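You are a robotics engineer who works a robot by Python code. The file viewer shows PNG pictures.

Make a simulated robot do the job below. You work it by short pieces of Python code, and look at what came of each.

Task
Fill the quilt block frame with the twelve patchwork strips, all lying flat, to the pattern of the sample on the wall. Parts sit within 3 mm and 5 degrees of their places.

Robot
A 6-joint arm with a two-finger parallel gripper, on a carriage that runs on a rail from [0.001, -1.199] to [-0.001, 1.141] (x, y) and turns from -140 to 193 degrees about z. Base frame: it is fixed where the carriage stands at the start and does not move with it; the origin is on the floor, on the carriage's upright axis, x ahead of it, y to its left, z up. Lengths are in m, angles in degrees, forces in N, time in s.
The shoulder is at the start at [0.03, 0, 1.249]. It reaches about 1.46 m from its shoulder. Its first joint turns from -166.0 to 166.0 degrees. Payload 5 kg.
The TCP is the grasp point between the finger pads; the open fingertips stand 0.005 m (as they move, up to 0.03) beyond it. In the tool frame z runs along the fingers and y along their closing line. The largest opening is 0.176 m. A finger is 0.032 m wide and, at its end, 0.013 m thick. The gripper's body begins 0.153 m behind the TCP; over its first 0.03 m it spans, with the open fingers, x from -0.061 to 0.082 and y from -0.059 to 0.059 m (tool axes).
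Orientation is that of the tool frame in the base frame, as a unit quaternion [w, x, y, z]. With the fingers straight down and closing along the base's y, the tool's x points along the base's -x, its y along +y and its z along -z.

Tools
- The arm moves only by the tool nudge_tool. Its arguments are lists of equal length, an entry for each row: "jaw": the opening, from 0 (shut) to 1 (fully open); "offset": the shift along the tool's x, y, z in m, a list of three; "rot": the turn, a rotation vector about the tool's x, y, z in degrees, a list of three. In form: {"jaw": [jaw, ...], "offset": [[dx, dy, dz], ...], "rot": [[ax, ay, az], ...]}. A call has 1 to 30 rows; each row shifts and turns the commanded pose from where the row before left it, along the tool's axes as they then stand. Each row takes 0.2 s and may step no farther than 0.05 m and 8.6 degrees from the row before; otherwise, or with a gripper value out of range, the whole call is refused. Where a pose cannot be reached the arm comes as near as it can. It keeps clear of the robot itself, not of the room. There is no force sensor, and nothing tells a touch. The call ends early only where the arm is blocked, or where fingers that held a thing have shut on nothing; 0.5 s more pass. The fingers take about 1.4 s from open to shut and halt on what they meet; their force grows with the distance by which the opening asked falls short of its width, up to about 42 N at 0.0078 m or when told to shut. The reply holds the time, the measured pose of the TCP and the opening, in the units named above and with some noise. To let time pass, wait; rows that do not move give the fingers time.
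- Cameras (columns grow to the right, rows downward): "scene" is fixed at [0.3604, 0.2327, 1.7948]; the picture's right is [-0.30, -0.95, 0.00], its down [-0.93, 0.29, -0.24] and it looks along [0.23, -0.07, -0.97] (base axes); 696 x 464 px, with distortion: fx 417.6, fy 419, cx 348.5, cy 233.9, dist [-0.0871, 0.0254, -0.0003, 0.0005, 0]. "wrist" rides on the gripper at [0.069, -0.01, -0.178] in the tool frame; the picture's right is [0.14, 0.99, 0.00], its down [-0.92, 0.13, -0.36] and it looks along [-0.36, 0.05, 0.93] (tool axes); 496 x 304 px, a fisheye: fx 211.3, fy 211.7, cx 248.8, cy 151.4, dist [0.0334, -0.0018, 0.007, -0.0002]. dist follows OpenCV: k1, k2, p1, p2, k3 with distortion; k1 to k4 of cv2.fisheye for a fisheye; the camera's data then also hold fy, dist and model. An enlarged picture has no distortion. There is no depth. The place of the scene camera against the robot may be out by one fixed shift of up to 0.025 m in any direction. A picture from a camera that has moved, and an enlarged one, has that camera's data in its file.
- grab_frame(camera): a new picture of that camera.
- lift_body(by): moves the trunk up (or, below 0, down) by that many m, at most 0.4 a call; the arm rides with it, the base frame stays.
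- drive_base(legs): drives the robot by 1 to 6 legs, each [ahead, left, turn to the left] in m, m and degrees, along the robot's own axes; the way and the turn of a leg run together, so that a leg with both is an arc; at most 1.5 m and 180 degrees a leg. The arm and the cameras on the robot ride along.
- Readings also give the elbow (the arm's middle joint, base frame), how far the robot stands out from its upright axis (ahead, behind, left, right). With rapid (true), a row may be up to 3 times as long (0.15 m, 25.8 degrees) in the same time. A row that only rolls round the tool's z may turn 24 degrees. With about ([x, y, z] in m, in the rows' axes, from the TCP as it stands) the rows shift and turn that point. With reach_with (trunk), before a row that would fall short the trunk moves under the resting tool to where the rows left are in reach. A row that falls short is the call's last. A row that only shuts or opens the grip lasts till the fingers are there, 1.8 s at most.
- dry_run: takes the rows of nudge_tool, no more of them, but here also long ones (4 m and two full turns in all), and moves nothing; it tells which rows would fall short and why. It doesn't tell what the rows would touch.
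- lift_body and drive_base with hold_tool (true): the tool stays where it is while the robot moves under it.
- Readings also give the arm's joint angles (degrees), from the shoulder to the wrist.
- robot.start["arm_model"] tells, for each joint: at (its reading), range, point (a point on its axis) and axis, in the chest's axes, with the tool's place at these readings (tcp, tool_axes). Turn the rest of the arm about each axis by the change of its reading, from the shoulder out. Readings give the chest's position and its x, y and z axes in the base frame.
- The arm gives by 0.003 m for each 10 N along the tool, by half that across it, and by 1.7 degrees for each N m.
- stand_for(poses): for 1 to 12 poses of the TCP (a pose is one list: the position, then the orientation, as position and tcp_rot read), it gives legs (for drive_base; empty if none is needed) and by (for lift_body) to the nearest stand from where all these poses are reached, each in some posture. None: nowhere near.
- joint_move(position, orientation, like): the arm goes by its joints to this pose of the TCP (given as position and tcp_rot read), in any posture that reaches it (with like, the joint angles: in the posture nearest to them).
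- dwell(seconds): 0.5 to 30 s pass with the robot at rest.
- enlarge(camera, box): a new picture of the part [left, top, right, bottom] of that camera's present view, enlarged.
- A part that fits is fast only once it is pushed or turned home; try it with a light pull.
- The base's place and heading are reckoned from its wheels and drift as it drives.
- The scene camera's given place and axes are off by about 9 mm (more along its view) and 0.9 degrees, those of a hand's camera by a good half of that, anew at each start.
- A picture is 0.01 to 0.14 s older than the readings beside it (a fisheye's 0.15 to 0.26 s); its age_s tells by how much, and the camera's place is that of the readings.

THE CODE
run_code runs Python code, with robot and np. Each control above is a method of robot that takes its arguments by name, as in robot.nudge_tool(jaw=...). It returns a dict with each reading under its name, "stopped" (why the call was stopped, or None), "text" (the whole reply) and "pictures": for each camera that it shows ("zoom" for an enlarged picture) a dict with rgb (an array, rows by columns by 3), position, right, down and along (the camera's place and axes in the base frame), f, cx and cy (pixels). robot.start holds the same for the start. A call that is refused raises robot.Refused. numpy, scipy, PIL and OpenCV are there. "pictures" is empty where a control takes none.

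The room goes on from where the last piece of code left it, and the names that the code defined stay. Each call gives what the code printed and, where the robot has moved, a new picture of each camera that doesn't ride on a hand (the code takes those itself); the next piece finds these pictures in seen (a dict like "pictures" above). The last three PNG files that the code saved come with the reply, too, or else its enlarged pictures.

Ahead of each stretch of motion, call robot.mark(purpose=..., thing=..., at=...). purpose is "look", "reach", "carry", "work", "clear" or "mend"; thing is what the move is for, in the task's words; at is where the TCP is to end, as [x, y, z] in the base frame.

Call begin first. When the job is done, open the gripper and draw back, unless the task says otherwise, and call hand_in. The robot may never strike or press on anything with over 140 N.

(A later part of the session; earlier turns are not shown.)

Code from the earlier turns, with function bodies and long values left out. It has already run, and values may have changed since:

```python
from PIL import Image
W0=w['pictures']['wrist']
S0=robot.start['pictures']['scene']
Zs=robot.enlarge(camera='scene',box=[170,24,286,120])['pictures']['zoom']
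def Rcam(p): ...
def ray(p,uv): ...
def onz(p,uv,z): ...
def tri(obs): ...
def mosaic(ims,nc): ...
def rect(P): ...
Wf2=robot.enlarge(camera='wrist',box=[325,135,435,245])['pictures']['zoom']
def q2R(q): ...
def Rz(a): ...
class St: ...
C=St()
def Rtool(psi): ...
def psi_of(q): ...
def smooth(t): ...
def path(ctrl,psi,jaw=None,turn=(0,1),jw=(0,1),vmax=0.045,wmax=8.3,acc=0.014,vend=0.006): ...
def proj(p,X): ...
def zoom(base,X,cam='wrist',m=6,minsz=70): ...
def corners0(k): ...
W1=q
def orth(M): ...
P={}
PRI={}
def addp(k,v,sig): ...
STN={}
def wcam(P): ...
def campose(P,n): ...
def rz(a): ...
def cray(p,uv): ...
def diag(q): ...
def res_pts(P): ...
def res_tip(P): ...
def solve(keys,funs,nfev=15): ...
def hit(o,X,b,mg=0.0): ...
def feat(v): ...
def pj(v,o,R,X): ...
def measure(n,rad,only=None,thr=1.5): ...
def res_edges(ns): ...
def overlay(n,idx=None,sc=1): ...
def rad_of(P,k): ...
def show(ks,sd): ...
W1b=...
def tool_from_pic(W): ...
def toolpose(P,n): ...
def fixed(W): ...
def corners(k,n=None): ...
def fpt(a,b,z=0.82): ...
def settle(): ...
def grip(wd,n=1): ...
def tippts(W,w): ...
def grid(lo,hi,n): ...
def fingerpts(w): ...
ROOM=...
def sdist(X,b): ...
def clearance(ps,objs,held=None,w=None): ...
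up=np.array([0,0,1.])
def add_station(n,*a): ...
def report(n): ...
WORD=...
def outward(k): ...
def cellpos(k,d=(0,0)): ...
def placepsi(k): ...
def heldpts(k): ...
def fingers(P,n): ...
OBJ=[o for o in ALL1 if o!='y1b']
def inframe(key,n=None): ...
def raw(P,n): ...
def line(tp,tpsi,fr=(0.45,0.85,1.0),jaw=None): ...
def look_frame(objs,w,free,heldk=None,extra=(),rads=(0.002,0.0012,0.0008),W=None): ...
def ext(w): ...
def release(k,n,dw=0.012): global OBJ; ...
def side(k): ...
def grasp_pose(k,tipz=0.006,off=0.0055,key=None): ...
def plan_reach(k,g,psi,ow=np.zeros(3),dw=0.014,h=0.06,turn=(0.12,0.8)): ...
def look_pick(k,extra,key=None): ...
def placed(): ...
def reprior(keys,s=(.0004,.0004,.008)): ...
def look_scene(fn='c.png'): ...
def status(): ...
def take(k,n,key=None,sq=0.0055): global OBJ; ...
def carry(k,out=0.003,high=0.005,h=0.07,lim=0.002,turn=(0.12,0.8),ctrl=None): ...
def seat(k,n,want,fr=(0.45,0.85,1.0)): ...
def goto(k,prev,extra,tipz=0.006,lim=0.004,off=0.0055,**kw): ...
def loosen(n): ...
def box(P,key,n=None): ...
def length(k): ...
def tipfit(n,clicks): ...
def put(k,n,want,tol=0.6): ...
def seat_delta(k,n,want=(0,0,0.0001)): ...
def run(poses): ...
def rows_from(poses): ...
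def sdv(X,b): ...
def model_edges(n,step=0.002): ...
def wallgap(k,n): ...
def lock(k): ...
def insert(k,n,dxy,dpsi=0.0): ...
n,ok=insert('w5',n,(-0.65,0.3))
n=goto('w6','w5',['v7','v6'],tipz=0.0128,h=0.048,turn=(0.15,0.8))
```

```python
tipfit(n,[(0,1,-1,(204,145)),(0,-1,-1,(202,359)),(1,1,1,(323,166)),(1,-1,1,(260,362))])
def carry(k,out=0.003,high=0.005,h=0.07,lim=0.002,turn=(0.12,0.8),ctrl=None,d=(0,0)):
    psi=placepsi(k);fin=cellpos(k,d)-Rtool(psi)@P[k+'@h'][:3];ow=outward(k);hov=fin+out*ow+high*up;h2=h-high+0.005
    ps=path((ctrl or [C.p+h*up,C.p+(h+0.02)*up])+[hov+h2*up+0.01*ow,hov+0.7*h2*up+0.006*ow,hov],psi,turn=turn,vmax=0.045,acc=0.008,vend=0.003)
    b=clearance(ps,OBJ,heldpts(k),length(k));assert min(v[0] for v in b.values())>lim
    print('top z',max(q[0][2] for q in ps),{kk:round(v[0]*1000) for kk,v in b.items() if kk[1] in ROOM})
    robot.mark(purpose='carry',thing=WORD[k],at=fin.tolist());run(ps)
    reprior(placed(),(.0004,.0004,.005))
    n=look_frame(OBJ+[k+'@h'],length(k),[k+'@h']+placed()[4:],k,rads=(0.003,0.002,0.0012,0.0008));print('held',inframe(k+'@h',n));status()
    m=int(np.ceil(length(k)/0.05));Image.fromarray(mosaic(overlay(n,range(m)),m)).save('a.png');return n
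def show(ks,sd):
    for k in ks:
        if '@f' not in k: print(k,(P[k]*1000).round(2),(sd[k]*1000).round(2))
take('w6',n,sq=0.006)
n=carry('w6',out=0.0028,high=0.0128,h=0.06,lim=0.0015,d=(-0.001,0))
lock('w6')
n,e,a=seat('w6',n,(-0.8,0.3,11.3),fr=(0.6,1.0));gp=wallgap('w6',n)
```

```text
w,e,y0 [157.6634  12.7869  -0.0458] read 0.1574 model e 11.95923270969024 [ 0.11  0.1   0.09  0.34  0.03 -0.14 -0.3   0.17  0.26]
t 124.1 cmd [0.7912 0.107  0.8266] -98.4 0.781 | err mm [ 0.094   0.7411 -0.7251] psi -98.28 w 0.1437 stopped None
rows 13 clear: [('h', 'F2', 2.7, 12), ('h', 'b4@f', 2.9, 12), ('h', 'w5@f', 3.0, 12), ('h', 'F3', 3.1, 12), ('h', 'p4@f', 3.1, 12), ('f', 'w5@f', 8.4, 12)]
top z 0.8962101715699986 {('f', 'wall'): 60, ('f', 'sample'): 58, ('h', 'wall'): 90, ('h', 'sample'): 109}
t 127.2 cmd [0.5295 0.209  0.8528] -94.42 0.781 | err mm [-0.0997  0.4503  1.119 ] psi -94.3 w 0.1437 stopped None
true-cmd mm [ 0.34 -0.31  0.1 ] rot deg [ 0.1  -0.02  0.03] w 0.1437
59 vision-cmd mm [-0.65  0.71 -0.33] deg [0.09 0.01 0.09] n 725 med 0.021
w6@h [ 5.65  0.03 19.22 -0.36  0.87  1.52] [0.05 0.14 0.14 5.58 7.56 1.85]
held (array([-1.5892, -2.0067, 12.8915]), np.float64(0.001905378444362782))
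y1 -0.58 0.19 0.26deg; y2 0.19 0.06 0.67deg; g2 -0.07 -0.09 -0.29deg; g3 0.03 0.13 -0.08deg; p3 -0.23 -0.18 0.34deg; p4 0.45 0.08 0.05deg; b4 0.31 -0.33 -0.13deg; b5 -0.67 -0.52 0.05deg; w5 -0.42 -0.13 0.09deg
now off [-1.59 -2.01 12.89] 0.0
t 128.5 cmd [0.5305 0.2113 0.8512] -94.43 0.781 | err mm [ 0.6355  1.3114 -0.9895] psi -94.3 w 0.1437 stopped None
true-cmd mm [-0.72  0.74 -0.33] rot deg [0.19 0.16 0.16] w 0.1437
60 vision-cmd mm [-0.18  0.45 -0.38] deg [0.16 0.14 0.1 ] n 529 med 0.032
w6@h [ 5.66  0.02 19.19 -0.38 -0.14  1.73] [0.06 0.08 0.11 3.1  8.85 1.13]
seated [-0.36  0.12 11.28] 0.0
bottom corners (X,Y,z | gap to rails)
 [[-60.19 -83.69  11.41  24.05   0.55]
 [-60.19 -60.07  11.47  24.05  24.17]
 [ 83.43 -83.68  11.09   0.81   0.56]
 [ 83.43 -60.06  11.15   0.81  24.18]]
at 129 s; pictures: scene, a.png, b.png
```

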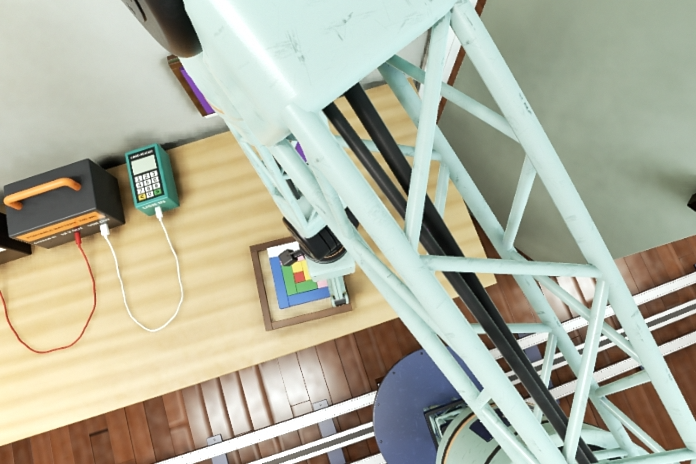

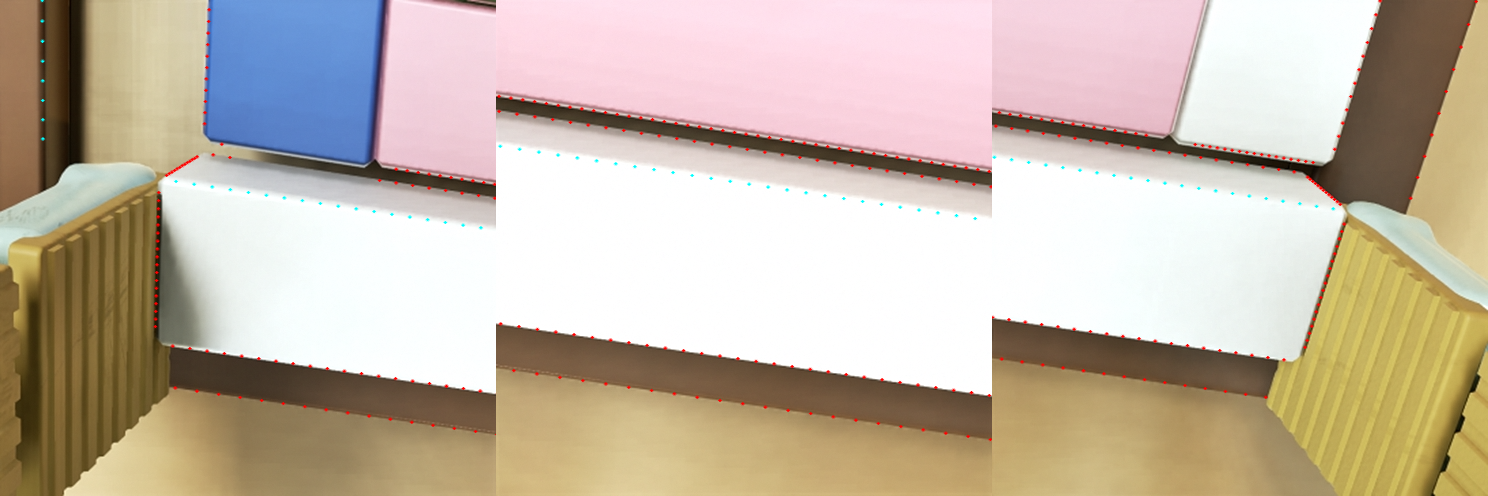

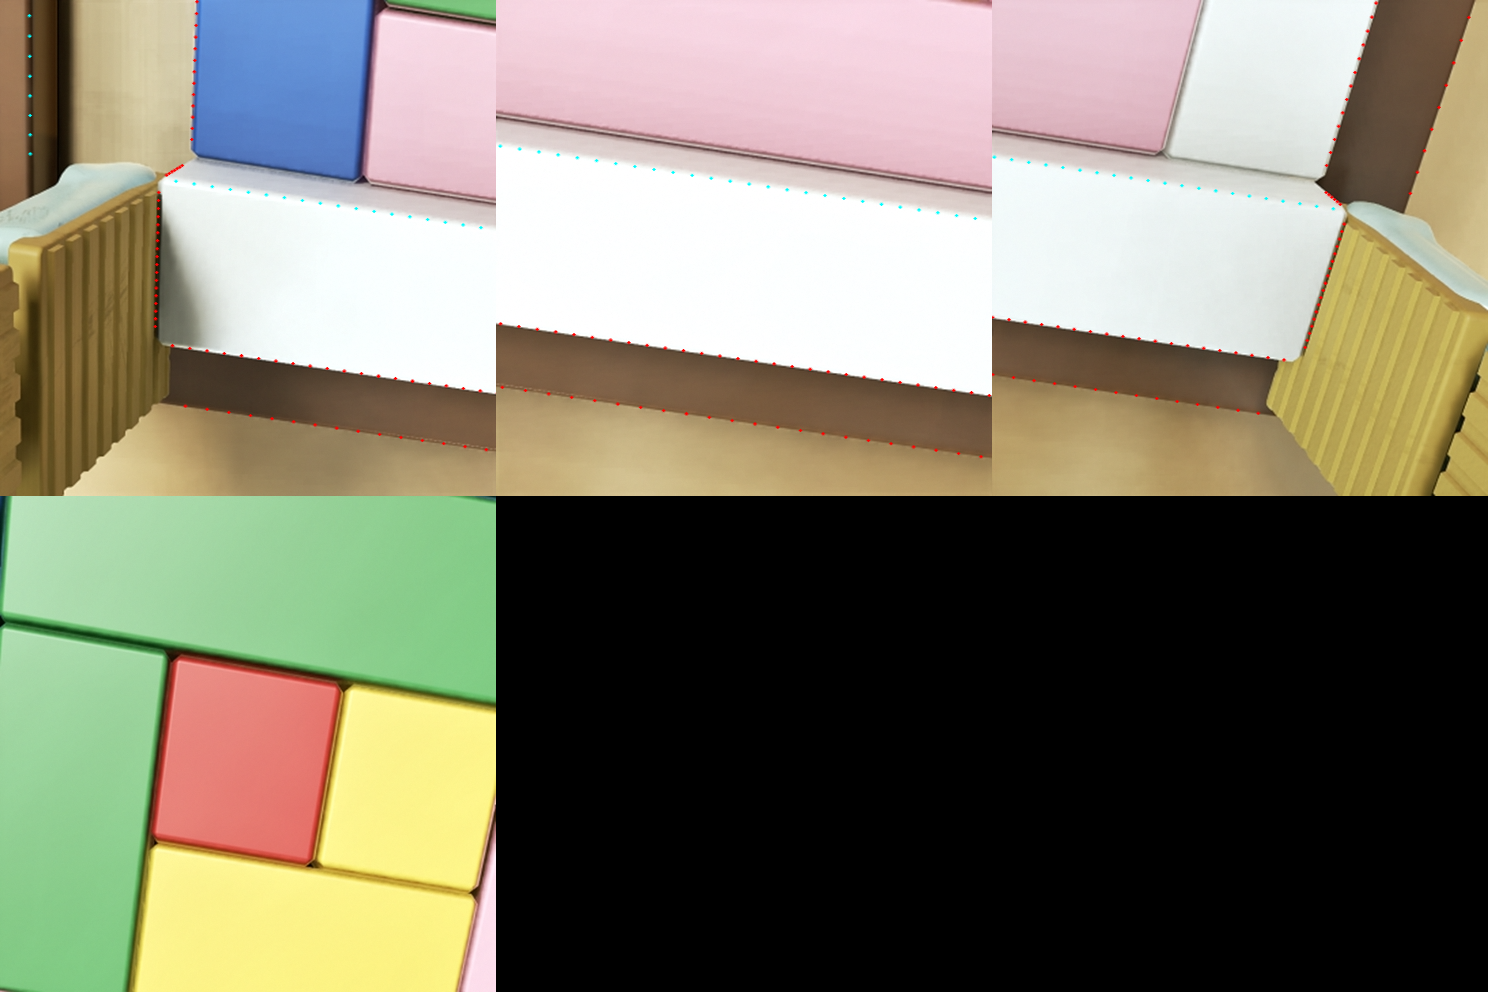

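```python
def insert(k,n,dxy,dpsi=0.0):
    d,a=inframe(k+'@h',n);Rf=rz(P['fr'][2]);q=C.p+Rf@np.array([dxy[0],dxy[1],0])/1000;psi=C.psi+dpsi;h0=P[k+'@h'].copy()
    robot.mark(purpose='carry',thing=WORD[k],at=(q-up*(d[2]-1)/1000).tolist())
    ps=[(q,psi,C.jaw)] if (np.hypot(*dxy)>0.05 or abs(dpsi)>0.02) else []
    ps+=[(q-up*(d[2]-10.2)/1000,psi,C.jaw),(q-up*(d[2]-7.8)/1000,psi,C.jaw)]
    run(ps);lock(k)
    n=look_frame(OBJ+[k+'@h'],length(k),[k+'@h'],k);d,a=inframe(k+'@h',n);A=STN[n]['A'];rs=abs(raw(P,n)[A['ki']==A['ks'].index(k+'@h')])*1000
    print('entered',d.round(2),round(a,2),'shift in grip',((P[k+'@h']-h0)*1000).round(2),'resid',len(rs),np.median(rs));wallgap(k,n)
    m=int(np.ceil(length(k)/0.05));Image.fromarray(mosaic(overlay(n,range(m)),m)).save('a.png')
    return n,(d[2]<8.6 and abs(P[k+'@h']-h0)[:3].max()<0.0003 and np.median(rs)<0.15)
n,ok=insert('w6',n,(0,0));assert ok
n,e,a=seat('w6',n,(0.0,0.0,0.9),fr=(0.4,0.85,1.0));gp=wallgap('w6',n);assert abs(e).max()<0.9
n=release('w6',n);Image.fromarray(mosaic(overlay(n,range(3)),3)).save('b.png')
n=goto('v6','w6',['v7'],tipz=0.013,h=0.045,turn=(0.15,0.8))
look_scene()
```

```text
t 129.6 cmd [0.5305 0.2113 0.8477] -94.43 0.781 | err mm [-0.5645  0.5114  0.088 ] psi -94.3 w 0.1437 stopped None
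true-cmd mm [ 0.54 -1.53  0.46] rot deg [0.1  0.11 0.08] w 0.1437
61 vision-cmd mm [-0.16  0.06  0.25] deg [0.11 0.1  0.1 ] n 513 med 0.03
w6@h [ 5.69  0.02 19.11 -0.59 -2.15  1.75] [0.07 0.09 0.13 3.13 9.5  1.31]
entered [-0.31 -0.26  8.51] -0.0 shift in grip [ 0.03 -0.01 -0.08 -0.21 -2.    0.03] resid 157 0.032427335569879034
bottom corners (X,Y,z | gap to rails)
 [[-60.12 -84.08   8.6   24.12   0.16]
 [-60.12 -60.46   8.59  24.12  23.77]
 [ 83.49 -84.09   8.42   0.75   0.15]
 [ 83.5  -60.47   8.41   0.74  23.77]]
now off [-0.31 -0.26  8.51] -0.0
t 131.0 cmd [0.5308 0.2115 0.8401] -94.42 0.781 | err mm [ 0.3113 -1.1231  0.4932] psi -94.3 w 0.1437 stopped None
true-cmd mm [ 1.44 -2.2   1.41] rot deg [0.06 0.06 0.05] w 0.1437
62 vision-cmd mm [-0.48 -0.17  0.71] deg [0.08 0.04 0.01] n 505 med 0.029
w6@h [ 5.67  0.07 19.18 -0.38 -1.09  1.42] [0.07 0.09 0.13 3.12 9.41 1.31]
seated [-0.21 -0.29  1.3 ] -0.07
bottom corners (X,Y,z | gap to rails)
 [[-60.04 -84.03   1.33  24.2    0.21]
 [-60.01 -60.41   1.33  24.23  23.83]
 [ 83.58 -84.2    1.26   0.66   0.04]
 [ 83.61 -60.58   1.26   0.63  23.66]]
t 132.3 cmd [0.5308 0.2115 0.8401] -94.42 0.883 | err mm [ 0.3113 -0.3231  0.6932] psi -94.3 w 0.1557 stopped None
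63 vision-cmd mm [-0.61 -0.29 -0.62] deg [-0.02  0.03  0.07] n 509 med 0.022
placed w6 (array([-0.3115, -0.5068,  0.    ]), np.float64(-0.013975938775587338))
rows 12 clear: [('f', 'w6@f', 5.5, 0), ('f', 'b4@f', 6.3, 0), ('f', 'w5@f', 6.8, 0), ('f', 'v6', 7.0, 11), ('f', 'F2', 7.9, 0), ('f', 'F3', 7.9, 0)]
top z 0.8804881962089761
t 135.1 cmd [ 0.5357 -0.0364  0.8269] -93.94 0.894 | err mm [ 0.196  -0.1168 -1.0709] psi -93.97 w 0.1557 stopped None
true-cmd mm [ 1.27 -0.23 -0.93] rot deg [ 0.13 -0.01 -0.01] w 0.1557
64 vision-cmd mm [-0.13 -0.32 -0.34] deg [ 0.01  0.05 -0.05] n 276 med 0.042
piece in tool mm [-5.18  0.13 19.91] fit {'F3': (5, 0.12), 'v6': (233, 0.03), 'v7': (38, 0.29)}
scene: frame resid [-0.03, -0.9, -0.04, 0.07]
y1 -0.58 0.19 0.26deg; y2 0.19 0.06 0.67deg; g2 -0.07 -0.09 -0.29deg; g3 0.03 0.13 -0.08deg; p3 -0.23 -0.18 0.34deg; p4 0.45 0.08 0.05deg; b4 0.31 -0.33 -0.13deg; b5 -0.58 -0.54 0.04deg; w5 -0.56 -0.13 0.11deg; w6 -0.31 -0.50 0.05deg
at 136 s; pictures: scene, b.png, a.png, c.png
```

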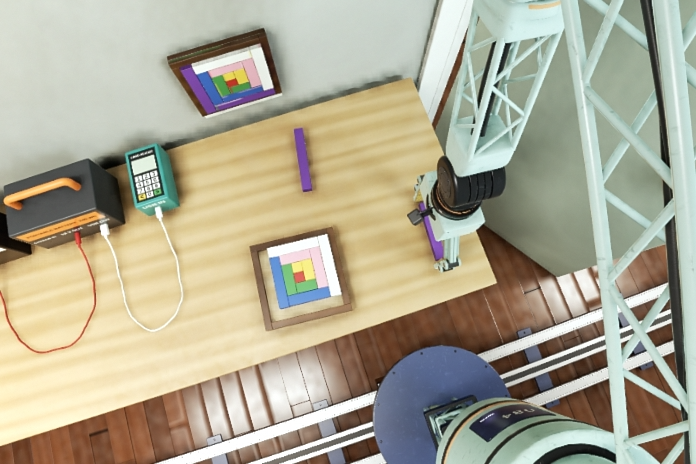

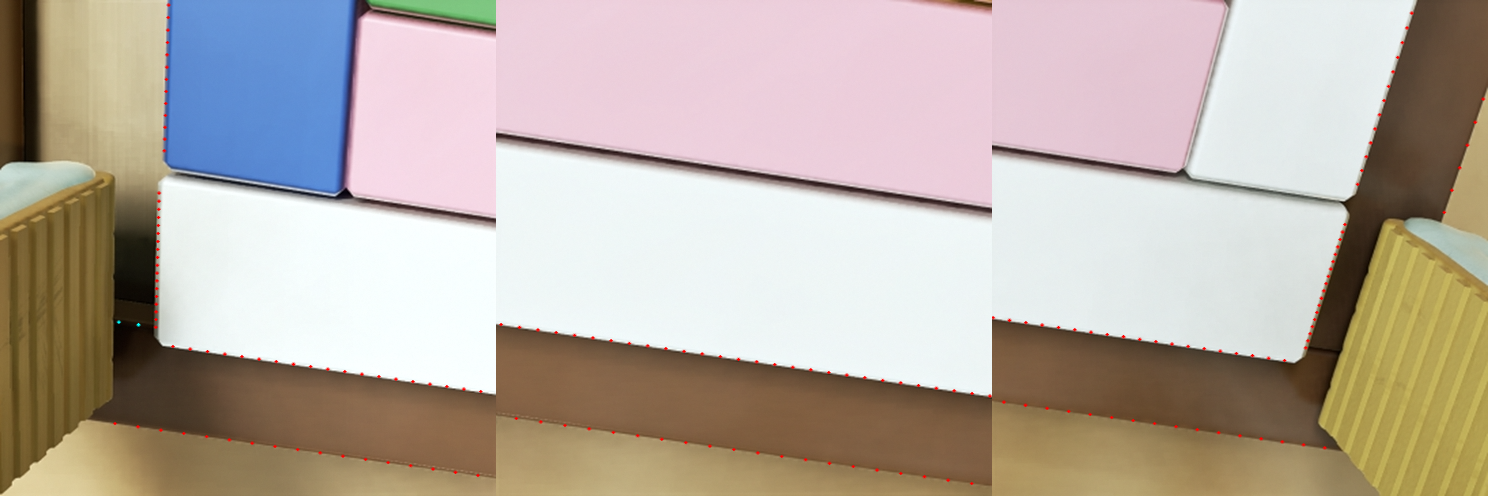

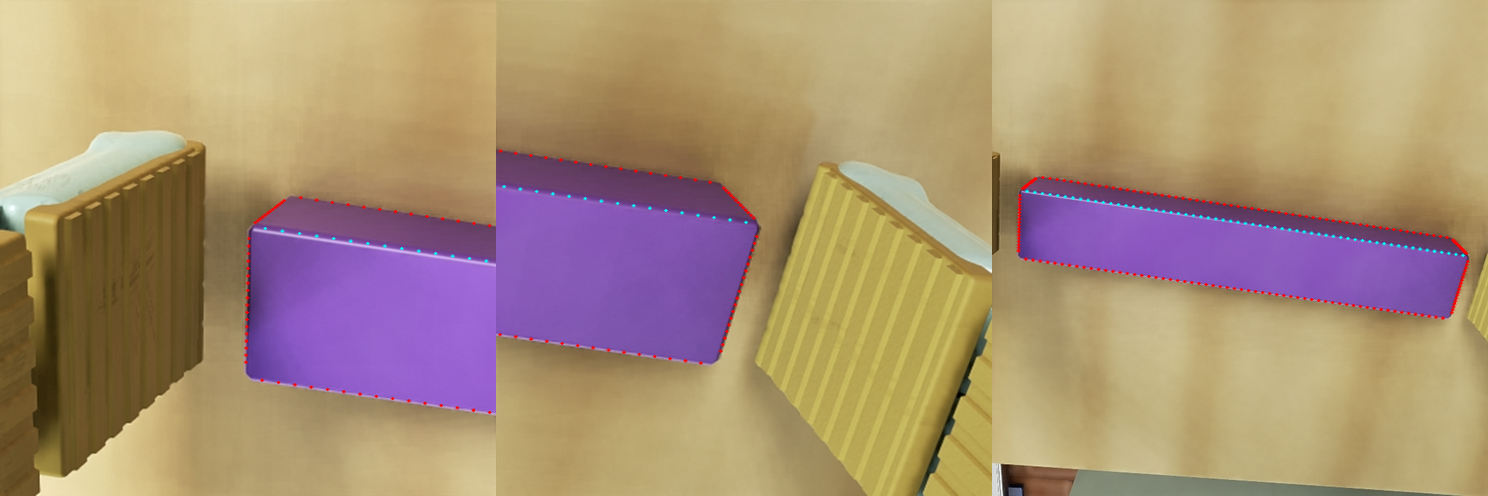

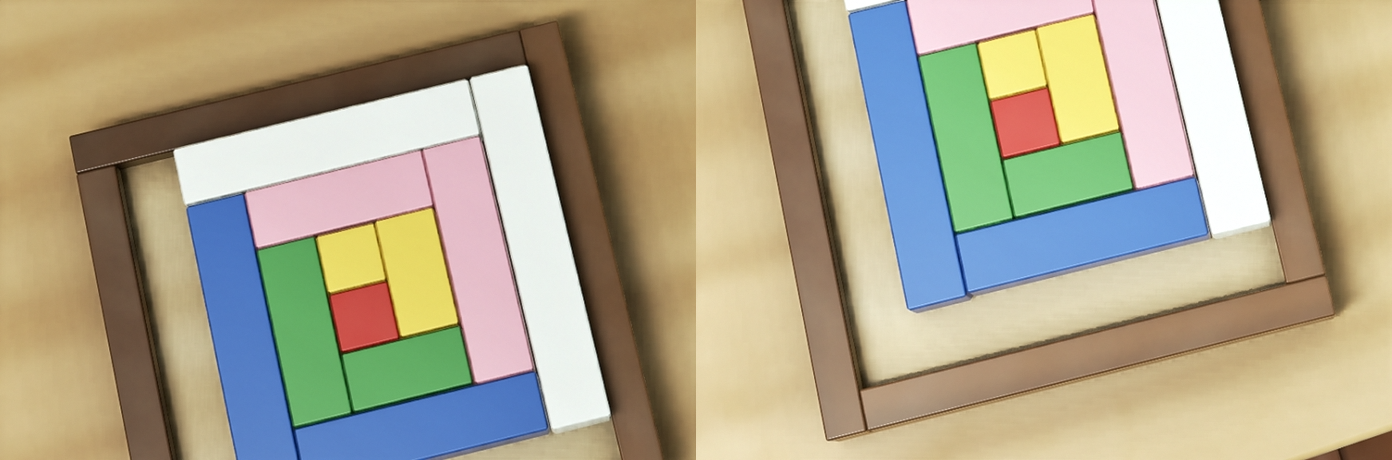

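```python
take('v6',n,sq=0.006)
n=carry('v6',out=0.0028,high=0.013,h=0.06,lim=0.0015,d=(0,0.001))
lock('v6')
n,e,a=seat('v6',n,(0.4,0.6,11.3),fr=(0.6,1.0));gp=wallgap('v6',n)
```

```text
t 136.8 cmd [ 0.5357 -0.0364  0.8269] -93.94 0.78 | err mm [-1.604  -1.3168  0.4291] psi -93.89 w 0.1435 stopped None
rows 19 clear: [('h', 'b5@f', 2.8, 18), ('h', 'F1', 2.9, 18), ('h', 'w6@f', 3.0, 18), ('h', 'F2', 3.3, 18), ('h', 'b4@f', 3.5, 18), ('f', 'w6@f', 8.6, 18)]
top z 0.8964988468142595 {('f', 'wall'): 317, ('f', 'sample'): 332, ('h', 'wall'): 347, ('h', 'sample'): 362}
t 141.2 cmd [0.444  0.2853 0.8533] -4.42 0.78 | err mm [ 0.0675  0.1772 -0.3679] psi -4.47 w 0.1435 stopped None
true-cmd mm [ 1.07  0.87 -1.25] rot deg [0.21 0.08 0.08] w 0.1435
66 vision-cmd mm [-0.15  0.79 -0.11] deg [0.22 0.08 0.04] n 857 med 0.033
v6@h [-5.19 -0.14 20.39 -1.16 -8.55 -0.56] [0.06 0.13 0.13 5.59 8.37 2.08]
held (array([-3.0283,  1.8185, 12.4075]), np.float64(0.07594807812390059))
y1 -0.58 0.19 0.26deg; y2 0.19 0.06 0.67deg; g2 -0.07 -0.09 -0.29deg; g3 0.03 0.13 -0.08deg; p3 -0.23 -0.18 0.34deg; p4 0.45 0.08 0.05deg; b4 0.31 -0.33 -0.13deg; b5 -0.58 -0.52 0.02deg; w5 -0.33 0.01 0.07deg; w6 -0.16 -0.57 0.00deg
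now off [-3.03  1.82 12.41] 0.08
t 142.4 cmd [0.4474 0.2838 0.8522] -4.47 0.78 | err mm [ 0.9434 -1.1435  0.8396] psi -4.47 w 0.1435 stopped None
true-cmd mm [ 0.19  0.15 -0.74] rot deg [0.18 0.16 0.21] w 0.1435
67 vision-cmd mm [-0.38  0.04 -0.24] deg [0.2  0.13 0.11] n 834 med 0.051
v6@h [ -5.22  -0.11  20.45  -0.18 -11.22  -0.95] [0.05 0.08 0.11 2.95 6.71 1.15]
seated [ 0.23 -0.15 11.1 ] 0.12
bottom corners (X,Y,z | gap to rails)
 [[-59.82 -83.82  10.95  24.42   0.42]
 [-83.3  -83.87  10.75   0.94   0.37]
 [-60.12  59.63  11.45  24.12  24.61]
 [-83.6   59.58  11.24   0.64  24.65]]
at 143 s; pictures: scene, a.png, b.png
```

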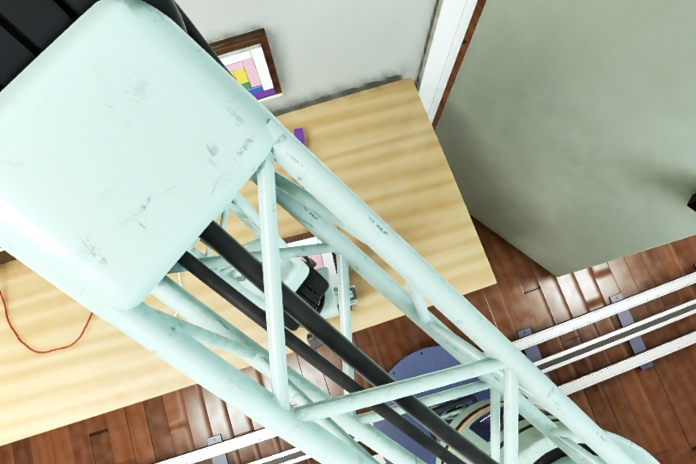

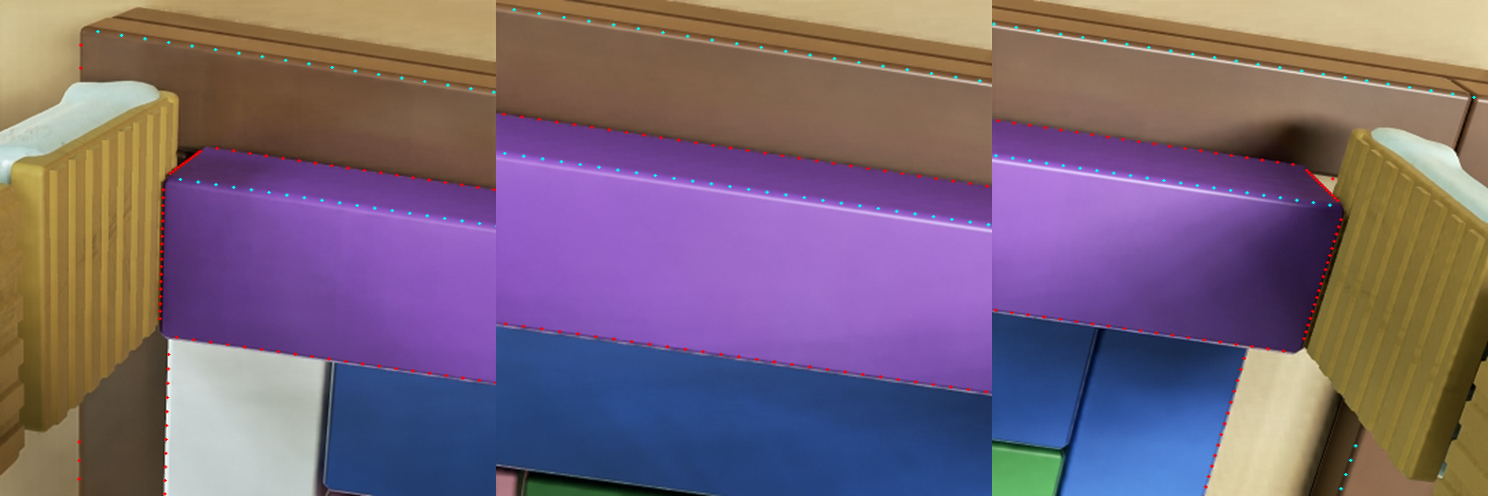

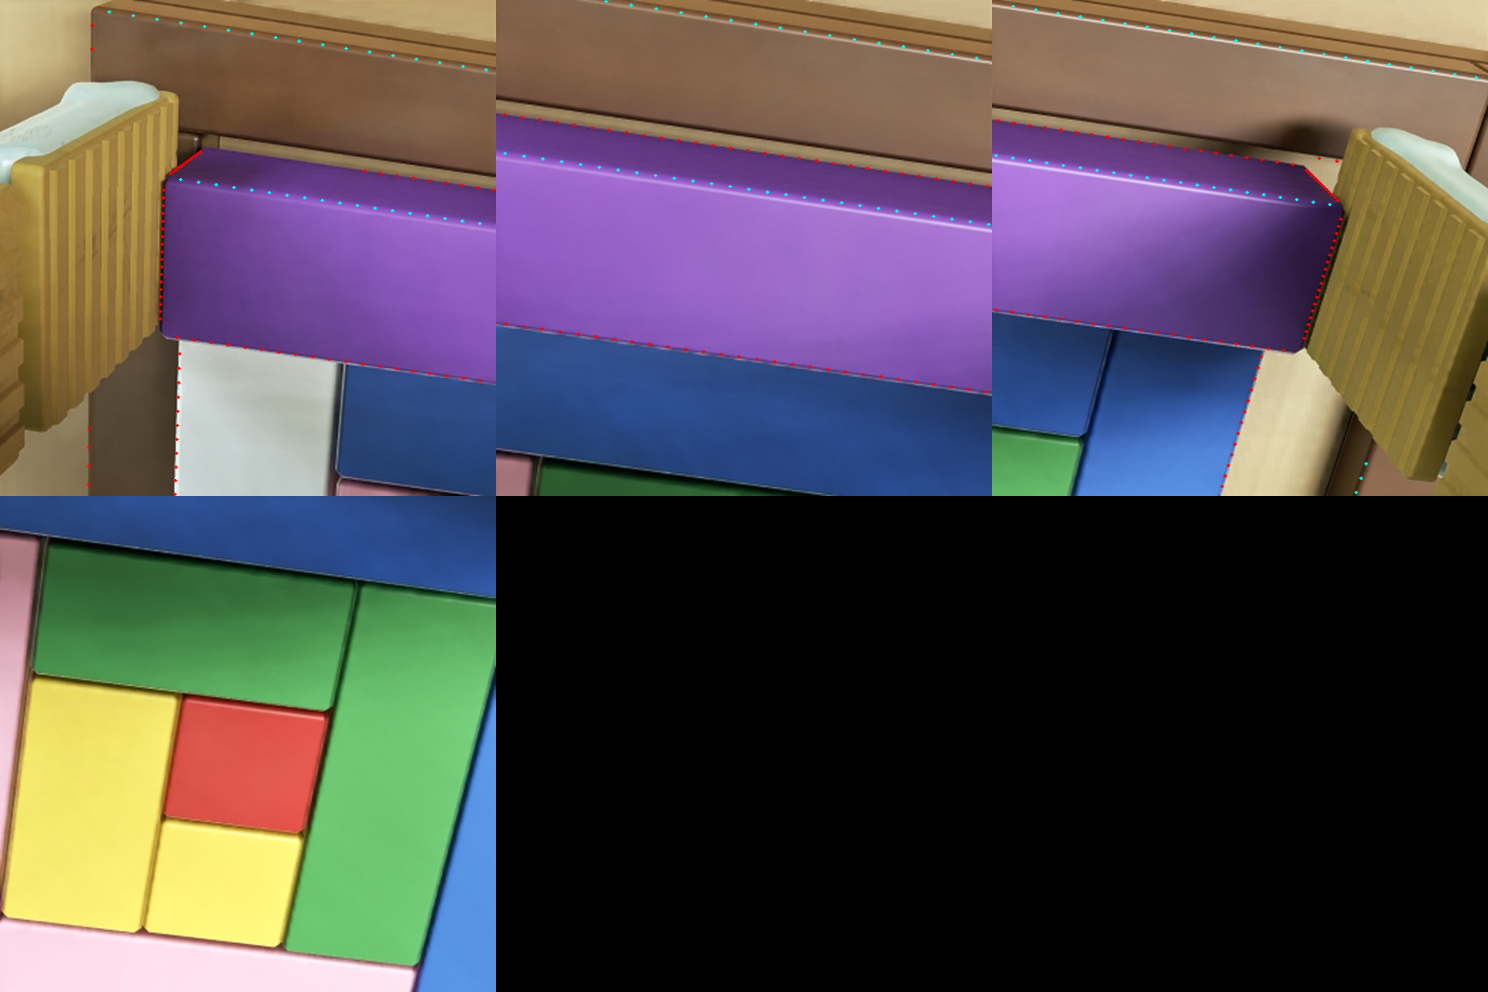

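```python
n,ok=insert('v6',n,(0,0.25));assert ok
n,e,a=seat('v6',n,(0.0,-0.3,0.5),fr=(0.4,0.85,1.0));gp=wallgap('v6',n);assert abs(e).max()<0.9
n=release('v6',n);Image.fromarray(mosaic(overlay(n,range(3)),3)).save('b.png')
def sfix(v):
    o,R=campose(P,'S0');V=dict(v);V.update(position=o,right=R[:,0],down=R[:,1],along=R[:,2]);return V
Zc=sfix(Zs)
for x in (0.90,0.91,0.92,0.93,0.94):
    d=ray(Zc,np.array([(265,447),(1006,240),(1143,675),(520,853)])/2);X=Zc['position']+d*((x-Zc['position'][0])/d[:,:1]);print(x,np.linalg.norm(X-np.roll(X,1,0),axis=1))
for uv in [(128,310),(1030,58),(148,388),(1057,135),(1205,668),(478,880),(1212,690),(510,897)]:
    d=ray(Zc,np.array(uv)/2)[0];o=Zc['position'];print(uv,[o+d*(x-o[0])/d[0] for x in (0.94,0.96)])
print(onz(sfix(S0),[(414,81),(176,147)],0.7976))
print(onz(fixed(W1b),np.array([(370,457),(640,548),(143,326)])/2,0.7976))
p,R=tool_from_pic(W0);f1=fixed(Wf2)
d=ray(f1,np.array([(525,330),(990,600)])/2)@R;o=R.T@(f1['position']-p);print('knuckles',o+d*((0.017-o[0])/d[:,:1]))
```

```text
t 143.8 cmd [0.4474 0.2841 0.8489] -4.47 0.78 | err mm [ 0.7241 -0.5928  0.2371] psi -4.47 w 0.1435 stopped None
true-cmd mm [-0.72  1.35 -0.35] rot deg [0.31 0.1  0.16] w 0.1435
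68 vision-cmd mm [-0.6  -0.34  0.19] deg [0.27 0.08 0.11] n 719 med 0.042
v6@h [-5.21 -0.1  20.46 -0.29 -8.93 -0.69] [0.06 0.08 0.11 2.97 8.46 1.21]
entered [ 0.05 -0.25  8.23] 0.1 shift in grip [ 0.    0.01  0.   -0.11  2.28  0.26] resid 185 0.036069165268089586
bottom corners (X,Y,z | gap to rails)
 [[-60.03 -83.91   7.96  24.21   0.33]
 [-83.51 -83.95   7.79   0.73   0.29]
 [-60.29  59.54   8.67  23.95  24.7 ]
 [-83.77  59.5    8.5    0.47  24.74]]
now off [ 0.05 -0.25  8.23] 0.1
t 145.2 cmd [0.4473 0.284  0.8411] -4.53 0.78 | err mm [-0.3188 -1.1447  0.3663] psi -4.47 w 0.1435 stopped None
true-cmd mm [ 1.08 -0.34 -0.74] rot deg [0.08 0.18 0.2 ] w 0.1435
69 vision-cmd mm [-0.28  0.04  0.07] deg [0.1  0.13 0.16] n 558 med 0.051
v6@h [-5.22 -0.1  20.51  0.06 -9.01 -0.99] [0.2  0.09 0.12 3.69 9.3  1.96]
seated [0.28 0.03 0.33] 0.11
bottom corners (X,Y,z | gap to rails)
 [[-59.8  -83.66   0.29  24.44   0.57]
 [-83.28 -83.71   0.14   0.96   0.53]
 [-60.07  59.79   0.51  24.17  24.45]
 [-83.55  59.75   0.36   0.69  24.49]]
t 146.5 cmd [0.4473 0.284  0.8411] -4.53 0.882 | err mm [-0.2188 -1.0447  0.3663] psi -4.47 w 0.1557 stopped None
70 vision-cmd mm [-0.03 -0.06 -0.02] deg [0.1  0.22 0.11] n 580 med 0.059
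placed v6 (array([0.281 , 0.0131, 0.    ]), np.float64(0.0930486298746871))
0.9 [0.152  0.1519 0.1527 0.1534]
0.91 [0.1548 0.1547 0.1556 0.1562]
0.92 [0.1576 0.1575 0.1584 0.159 ]
0.93 [0.1604 0.1603 0.1612 0.1618]
0.94 [0.1632 0.1631 0.164  0.1647]
(128, 310) [array([0.94  , 0.3889, 1.1277]), array([0.96  , 0.3946, 1.1055])]
(1030, 58) [array([0.94  , 0.2016, 1.1284]), array([0.96  , 0.2009, 1.1062])]
(148, 388) [array([0.94  , 0.3944, 1.1059]), array([0.96  , 0.4004, 1.083 ])]
(1057, 135) [array([0.94  , 0.2005, 1.106 ]), array([0.96  , 0.1997, 1.083 ])]
(1205, 668) [array([0.94  , 0.2007, 0.9119]), array([0.96  , 0.2   , 0.8823])]
(478, 880) [array([0.94  , 0.3944, 0.9113]), array([0.96  , 0.4003, 0.8817])]
(1212, 690) [array([0.94  , 0.2005, 0.9018]), array([0.96  , 0.1998, 0.8718])]
(510, 897) [array([0.94  , 0.3898, 0.9004]), array([0.96  , 0.3956, 0.8703])]
[[ 0.94   -0.1498  0.7976]
 [ 0.9539  0.5036  0.7976]]
[[ 0.9573  0.151   0.7976]
 [ 0.9579  0.5089  0.7976]
 [ 0.9454 -0.1386  0.7976]]
knuckles [[ 0.017   0.1093 -0.0507]
 [ 0.017   0.1117 -0.0967]]
at 147 s; pictures: scene, a.png, b.png
```

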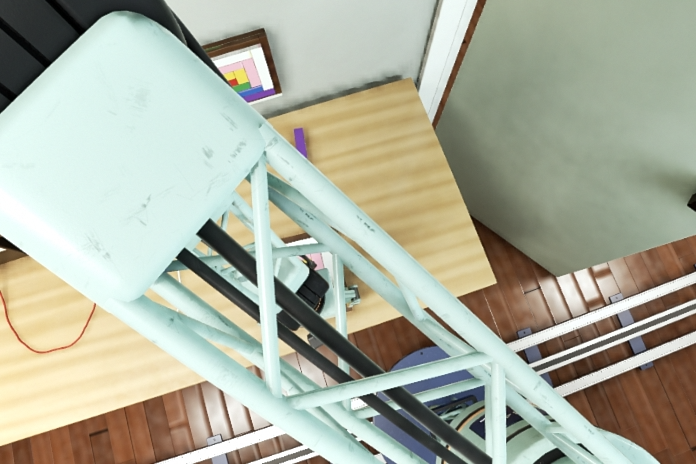

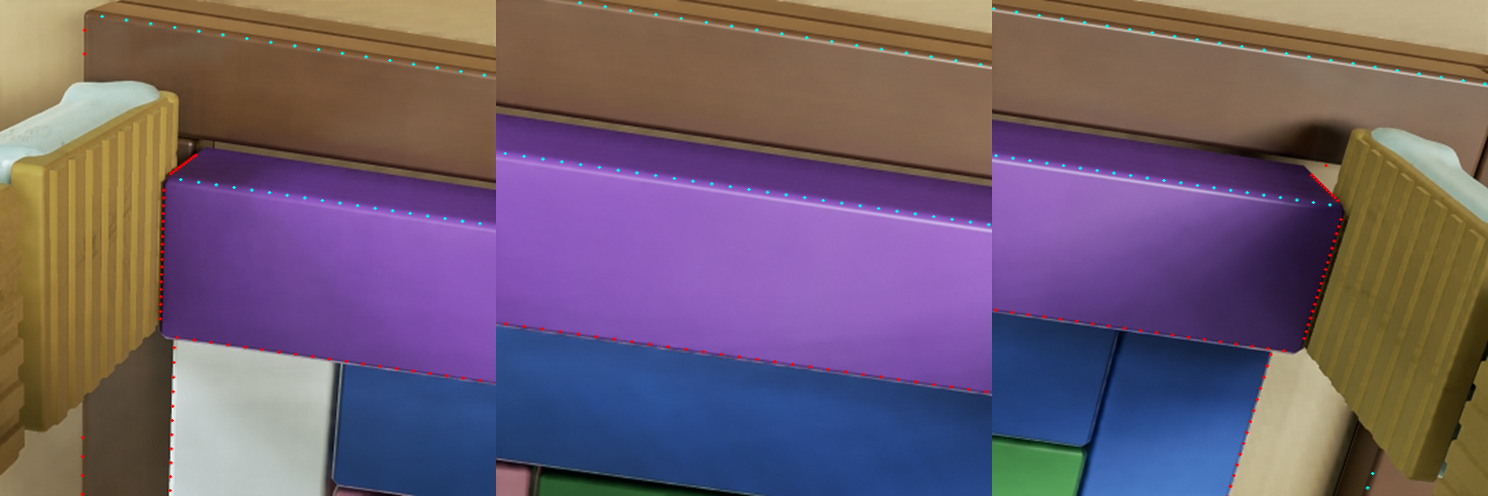

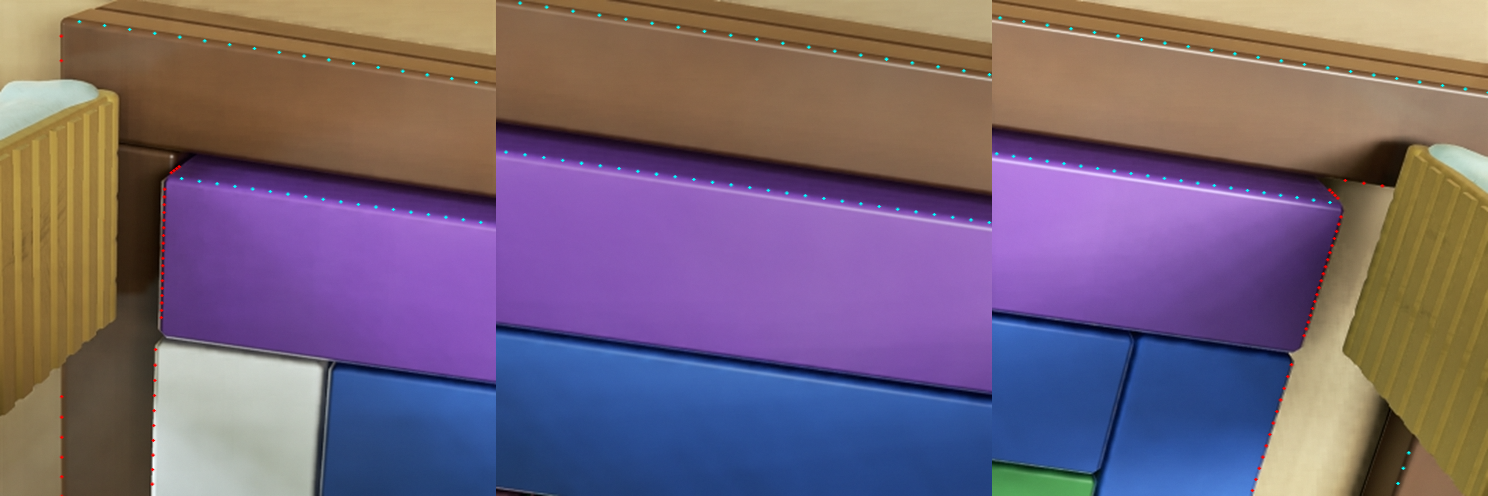

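```python
print(tri([(Zc,(606,345)),(fixed(Wf2),(205,413.5)),(fixed(W1),(199,260.5))]))
print(tri([(Zc,(1205/2,668/2)),(fixed(Wf2),(495/2,880/2))]))
ROOM={'wall':(np.array([1.075,0.3,1.2]),np.eye(3),np.array([0.1,1.0,1.0])),'sample':(np.array([0.965,0.30,0.975]),np.eye(3),np.array([0.02,0.102,0.125]))}
k='v7';g,psi=grasp_pose(k,0.0127,0.0055);print(g,psi,length(k),ext(length(k)))
hov=g+0.012*up
ps=path([C.p+0.04*up,C.p+0.05*up,hov+0.05*up+[-0.02,0,0],hov+0.035*up,hov],psi,1.0,turn=(0.12,0.75),jw=(0.3,0.301),vmax=0.045,acc=0.008,vend=0.004)
b=clearance(ps,OBJ);print({kk:round(v[0]*1000) for kk,v in b.items() if kk[1] in ROOM},max(q[0][2] for q in ps))
print({kk:(round(v[0]*1000),v[1]) for kk,v in b.items()})
```

```text
(array([0.9762, 0.1999, 0.8476]), [np.float64(0.0007118092570571331), np.float64(0.00041499366887401396), np.float64(0.0010047811042957705)])
(array([0.9568, 0.2   , 0.8878]), [np.float64(0.0004240333339648264), np.float64(0.0004240333339649488)])
[0.8106 0.2051 0.8186] -98.58317960104674 0.1675511055910301 0.008312702064053008
rows 20 clear: [('f', 'w6@f', 5.4, 0), ('f', 'v6@f', 6.0, 0), ('f', 'b5@f', 6.6, 0), ('f', 'F1', 9.0, 0), ('f', 'F2', 9.0, 0), ('f', 'F0', 10.5, 0)]
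{('f', 'wall'): 45, ('f', 'sample'): 15} 0.8797622985930511
{('f', 'v7'): (11, 19), ('f', 'red'): (54, 4), ('f', 'F0'): (11, 0), ('f', 'F1'): (9, 0), ('f', 'F2'): (9, 0), ('f', 'F3'): (45, 15), ('f', 'Fb'): (19, 0), ('f', 'y1@f'): (51, 5), ('f', 'y2@f'): (48, 12), ('f', 'g2@f'): (57, 4), ('f', 'g3@f'): (38, 2), ('f', 'p3@f'): (38, 5), ('f', 'p4@f'): (39, 0), ('f', 'b4@f'): (30, 0), ('f', 'b5@f'): (7, 0), ('f', 'w5@f'): (37, 5), ('f', 'w6@f'): (5, 0), ('f', 'v6@f'): (6, 0), ('f', 'wall'): (45, 19), ('f', 'sample'): (15, 19)}
at 147 s; pictures: none, as the robot has not moved
```

```python
g,psi=grasp_pose(k,0.0124,0.0055)
ps=path([C.p+0.04*up,C.p+0.05*up,g+0.06*up+[-0.02,0,0],g+0.05*up,g],psi,1.0,turn=(0.12,0.75),jw=(0.3,0.301),vmax=0.045,acc=0.008,vend=0.003)
b=clearance(ps,OBJ);assert min(v[0] for v in b.values())>0.0035
robot.mark(purpose='reach',thing=WORD[k],at=g.tolist());run(ps)
n=look_pick(k,[]);look_scene()
```

```text
rows 20 clear: [('f', 'v7', 4.3, 19), ('f', 'w6@f', 5.4, 0), ('f', 'v6@f', 6.0, 0), ('f', 'b5@f', 6.6, 0), ('f', 'F1', 8.8, 0), ('f', 'F2', 8.8, 0)]
t 150.9 cmd [0.8106 0.2051 0.8183] -98.58 1.0 | err mm [ 1.3994  0.2016 -0.3094] psi -98.76 w 0.1755 stopped None
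true-cmd mm [ 0.41 -0.34 -0.52] rot deg [0.09 0.03 0.  ] w 0.1755
71 vision-cmd mm [ 0.19  0.37 -0.21] deg [0.09 0.03 0.01] n 230 med 0.08
piece in tool mm [-5.91 -0.13 11.48] fit {'v7': (230, 0.08)}
scene: frame resid [-0.03, -0.91, 0.01, 0.07]
y1 -0.58 0.19 0.26deg; y2 0.19 0.06 0.67deg; g2 -0.07 -0.09 -0.29deg; g3 0.03 0.13 -0.08deg; p3 -0.23 -0.18 0.34deg; p4 0.45 0.08 0.05deg; b4 0.31 -0.33 -0.13deg; b5 -0.58 -0.50 0.09deg; w5 -0.37 -0.11 0.00deg; w6 0.23 -0.46 0.07deg; v6 0.28 -0.16 0.09deg
at 151 s; pictures: scene, a.png, c.png
```

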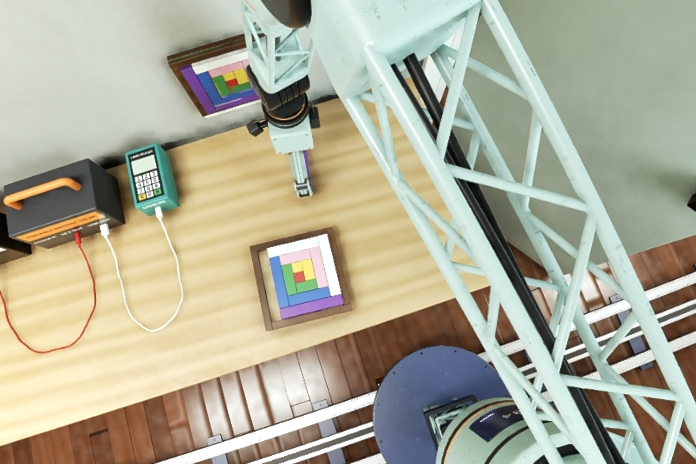

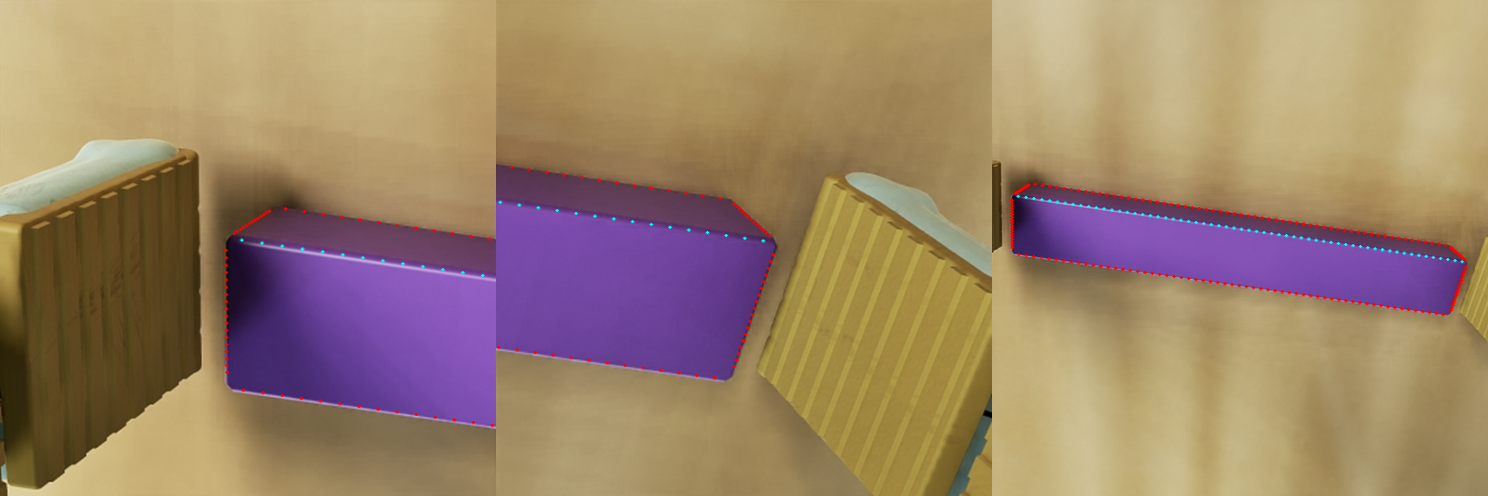

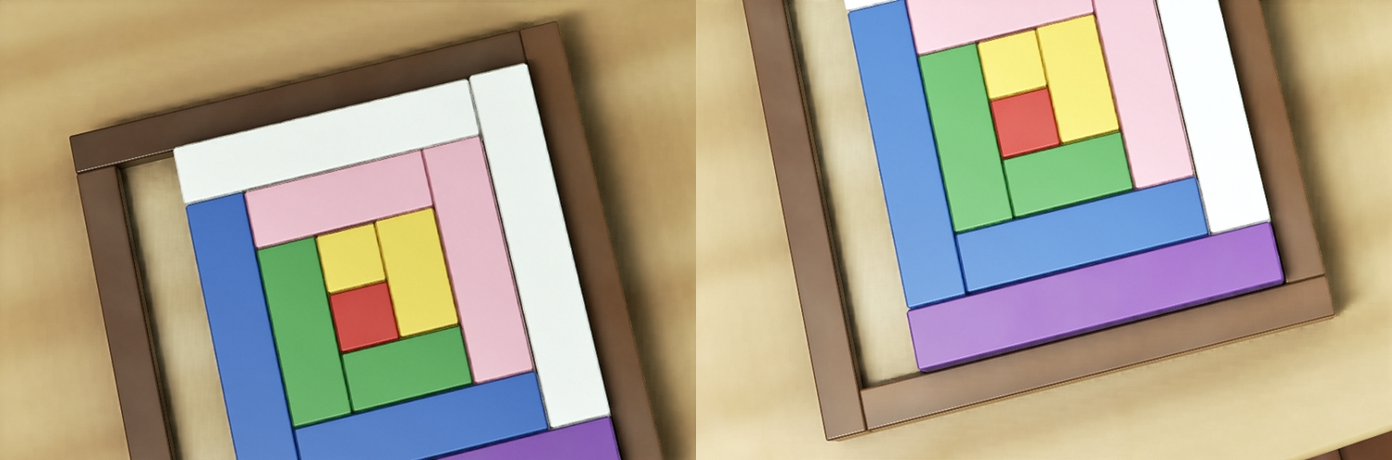

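```python
take('v7',n,sq=0.006)
n=carry('v7',out=0.0026,high=0.013,h=0.062,lim=0.0015,ctrl=[C.p+0.055*up+[-0.008,0,0],C.p+0.085*up+[-0.03,0.01,0]])
lock('v7')
n,e,a=seat('v7',n,(0.0,-0.4,11.3),fr=(0.6,1.0));gp=wallgap('v7',n)
```

```text
t 152.5 cmd [0.8106 0.2051 0.8183] -98.58 0.917 | err mm [0.9994 0.3016 0.1906] psi -98.67 w 0.1677 stopped None
rows 14 clear: [('h', 'F0', 2.9, 13), ('h', 'F1', 3.0, 13), ('h', 'F3', 3.0, 13), ('h', 'w5@f', 3.3, 13), ('h', 'v6@f', 3.4, 13), ('h', 'b5@f', 3.6, 13)]
top z 0.8896822246971243 {('f', 'wall'): 49, ('f', 'sample'): 19, ('h', 'wall'): 81, ('h', 'sample'): 57}
t 155.8 cmd [0.5309 0.3703 0.8448] -94.42 0.917 | err mm [0.3593 0.8936 0.3678] psi -94.46 w 0.1677 stopped None
true-cmd mm [0.58 0.82 0.31] rot deg [-0.04 -0.04  0.03] w 0.1677
73 vision-cmd mm [-0.26  0.89  0.26] deg [-0.04 -0.05  0.02] n 905 med 0.037
v7@h [-5.87  0.06 11.62  3.55 10.14  1.18] [0.06 0.18 0.13 5.12 8.36 2.02]
held (array([-0.1495,  3.503 , 13.1203]), np.float64(-0.04676008445802893))
y1 -0.58 0.19 0.26deg; y2 0.19 0.06 0.67deg; g2 -0.07 -0.09 -0.29deg; g3 0.03 0.13 -0.08deg; p3 -0.23 -0.18 0.34deg; p4 0.45 0.08 0.05deg; b4 0.31 -0.33 -0.13deg; b5 -0.58 -0.50 0.09deg; w5 -0.13 -0.11 -0.12deg; w6 0.49 -0.56 0.03deg; v6 0.40 -0.34 0.13deg
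now off [-0.15  3.5  13.12] -0.05
t 156.9 cmd [0.5308 0.3664 0.843 ] -94.4 0.917 | err mm [0.5113 1.0965 0.6881] psi -94.46 w 0.1677 stopped None
true-cmd mm [1.26 0.27 0.16] rot deg [-0.05 -0.03 -0.01] w 0.1677
74 vision-cmd mm [ 0.18  0.38 -0.27] deg [-0.07 -0.08 -0.05] n 892 med 0.037
v7@h [-5.9   0.09 11.61  3.65 10.72  1.39] [0.05 0.1  0.1  2.65 6.77 1.1 ]
seated [ 0.5  -0.91 10.78] -0.1
bottom corners (X,Y,z | gap to rails)
 [[-83.32  59.7   10.85   0.92  24.54]
 [-83.28  82.96  11.08   0.96   1.28]
 [ 84.24  59.42  10.48   0.    24.82]
 [ 84.28  82.67  10.7   -0.04   1.56]]
at 157 s; pictures: scene, a.png, b.png
```

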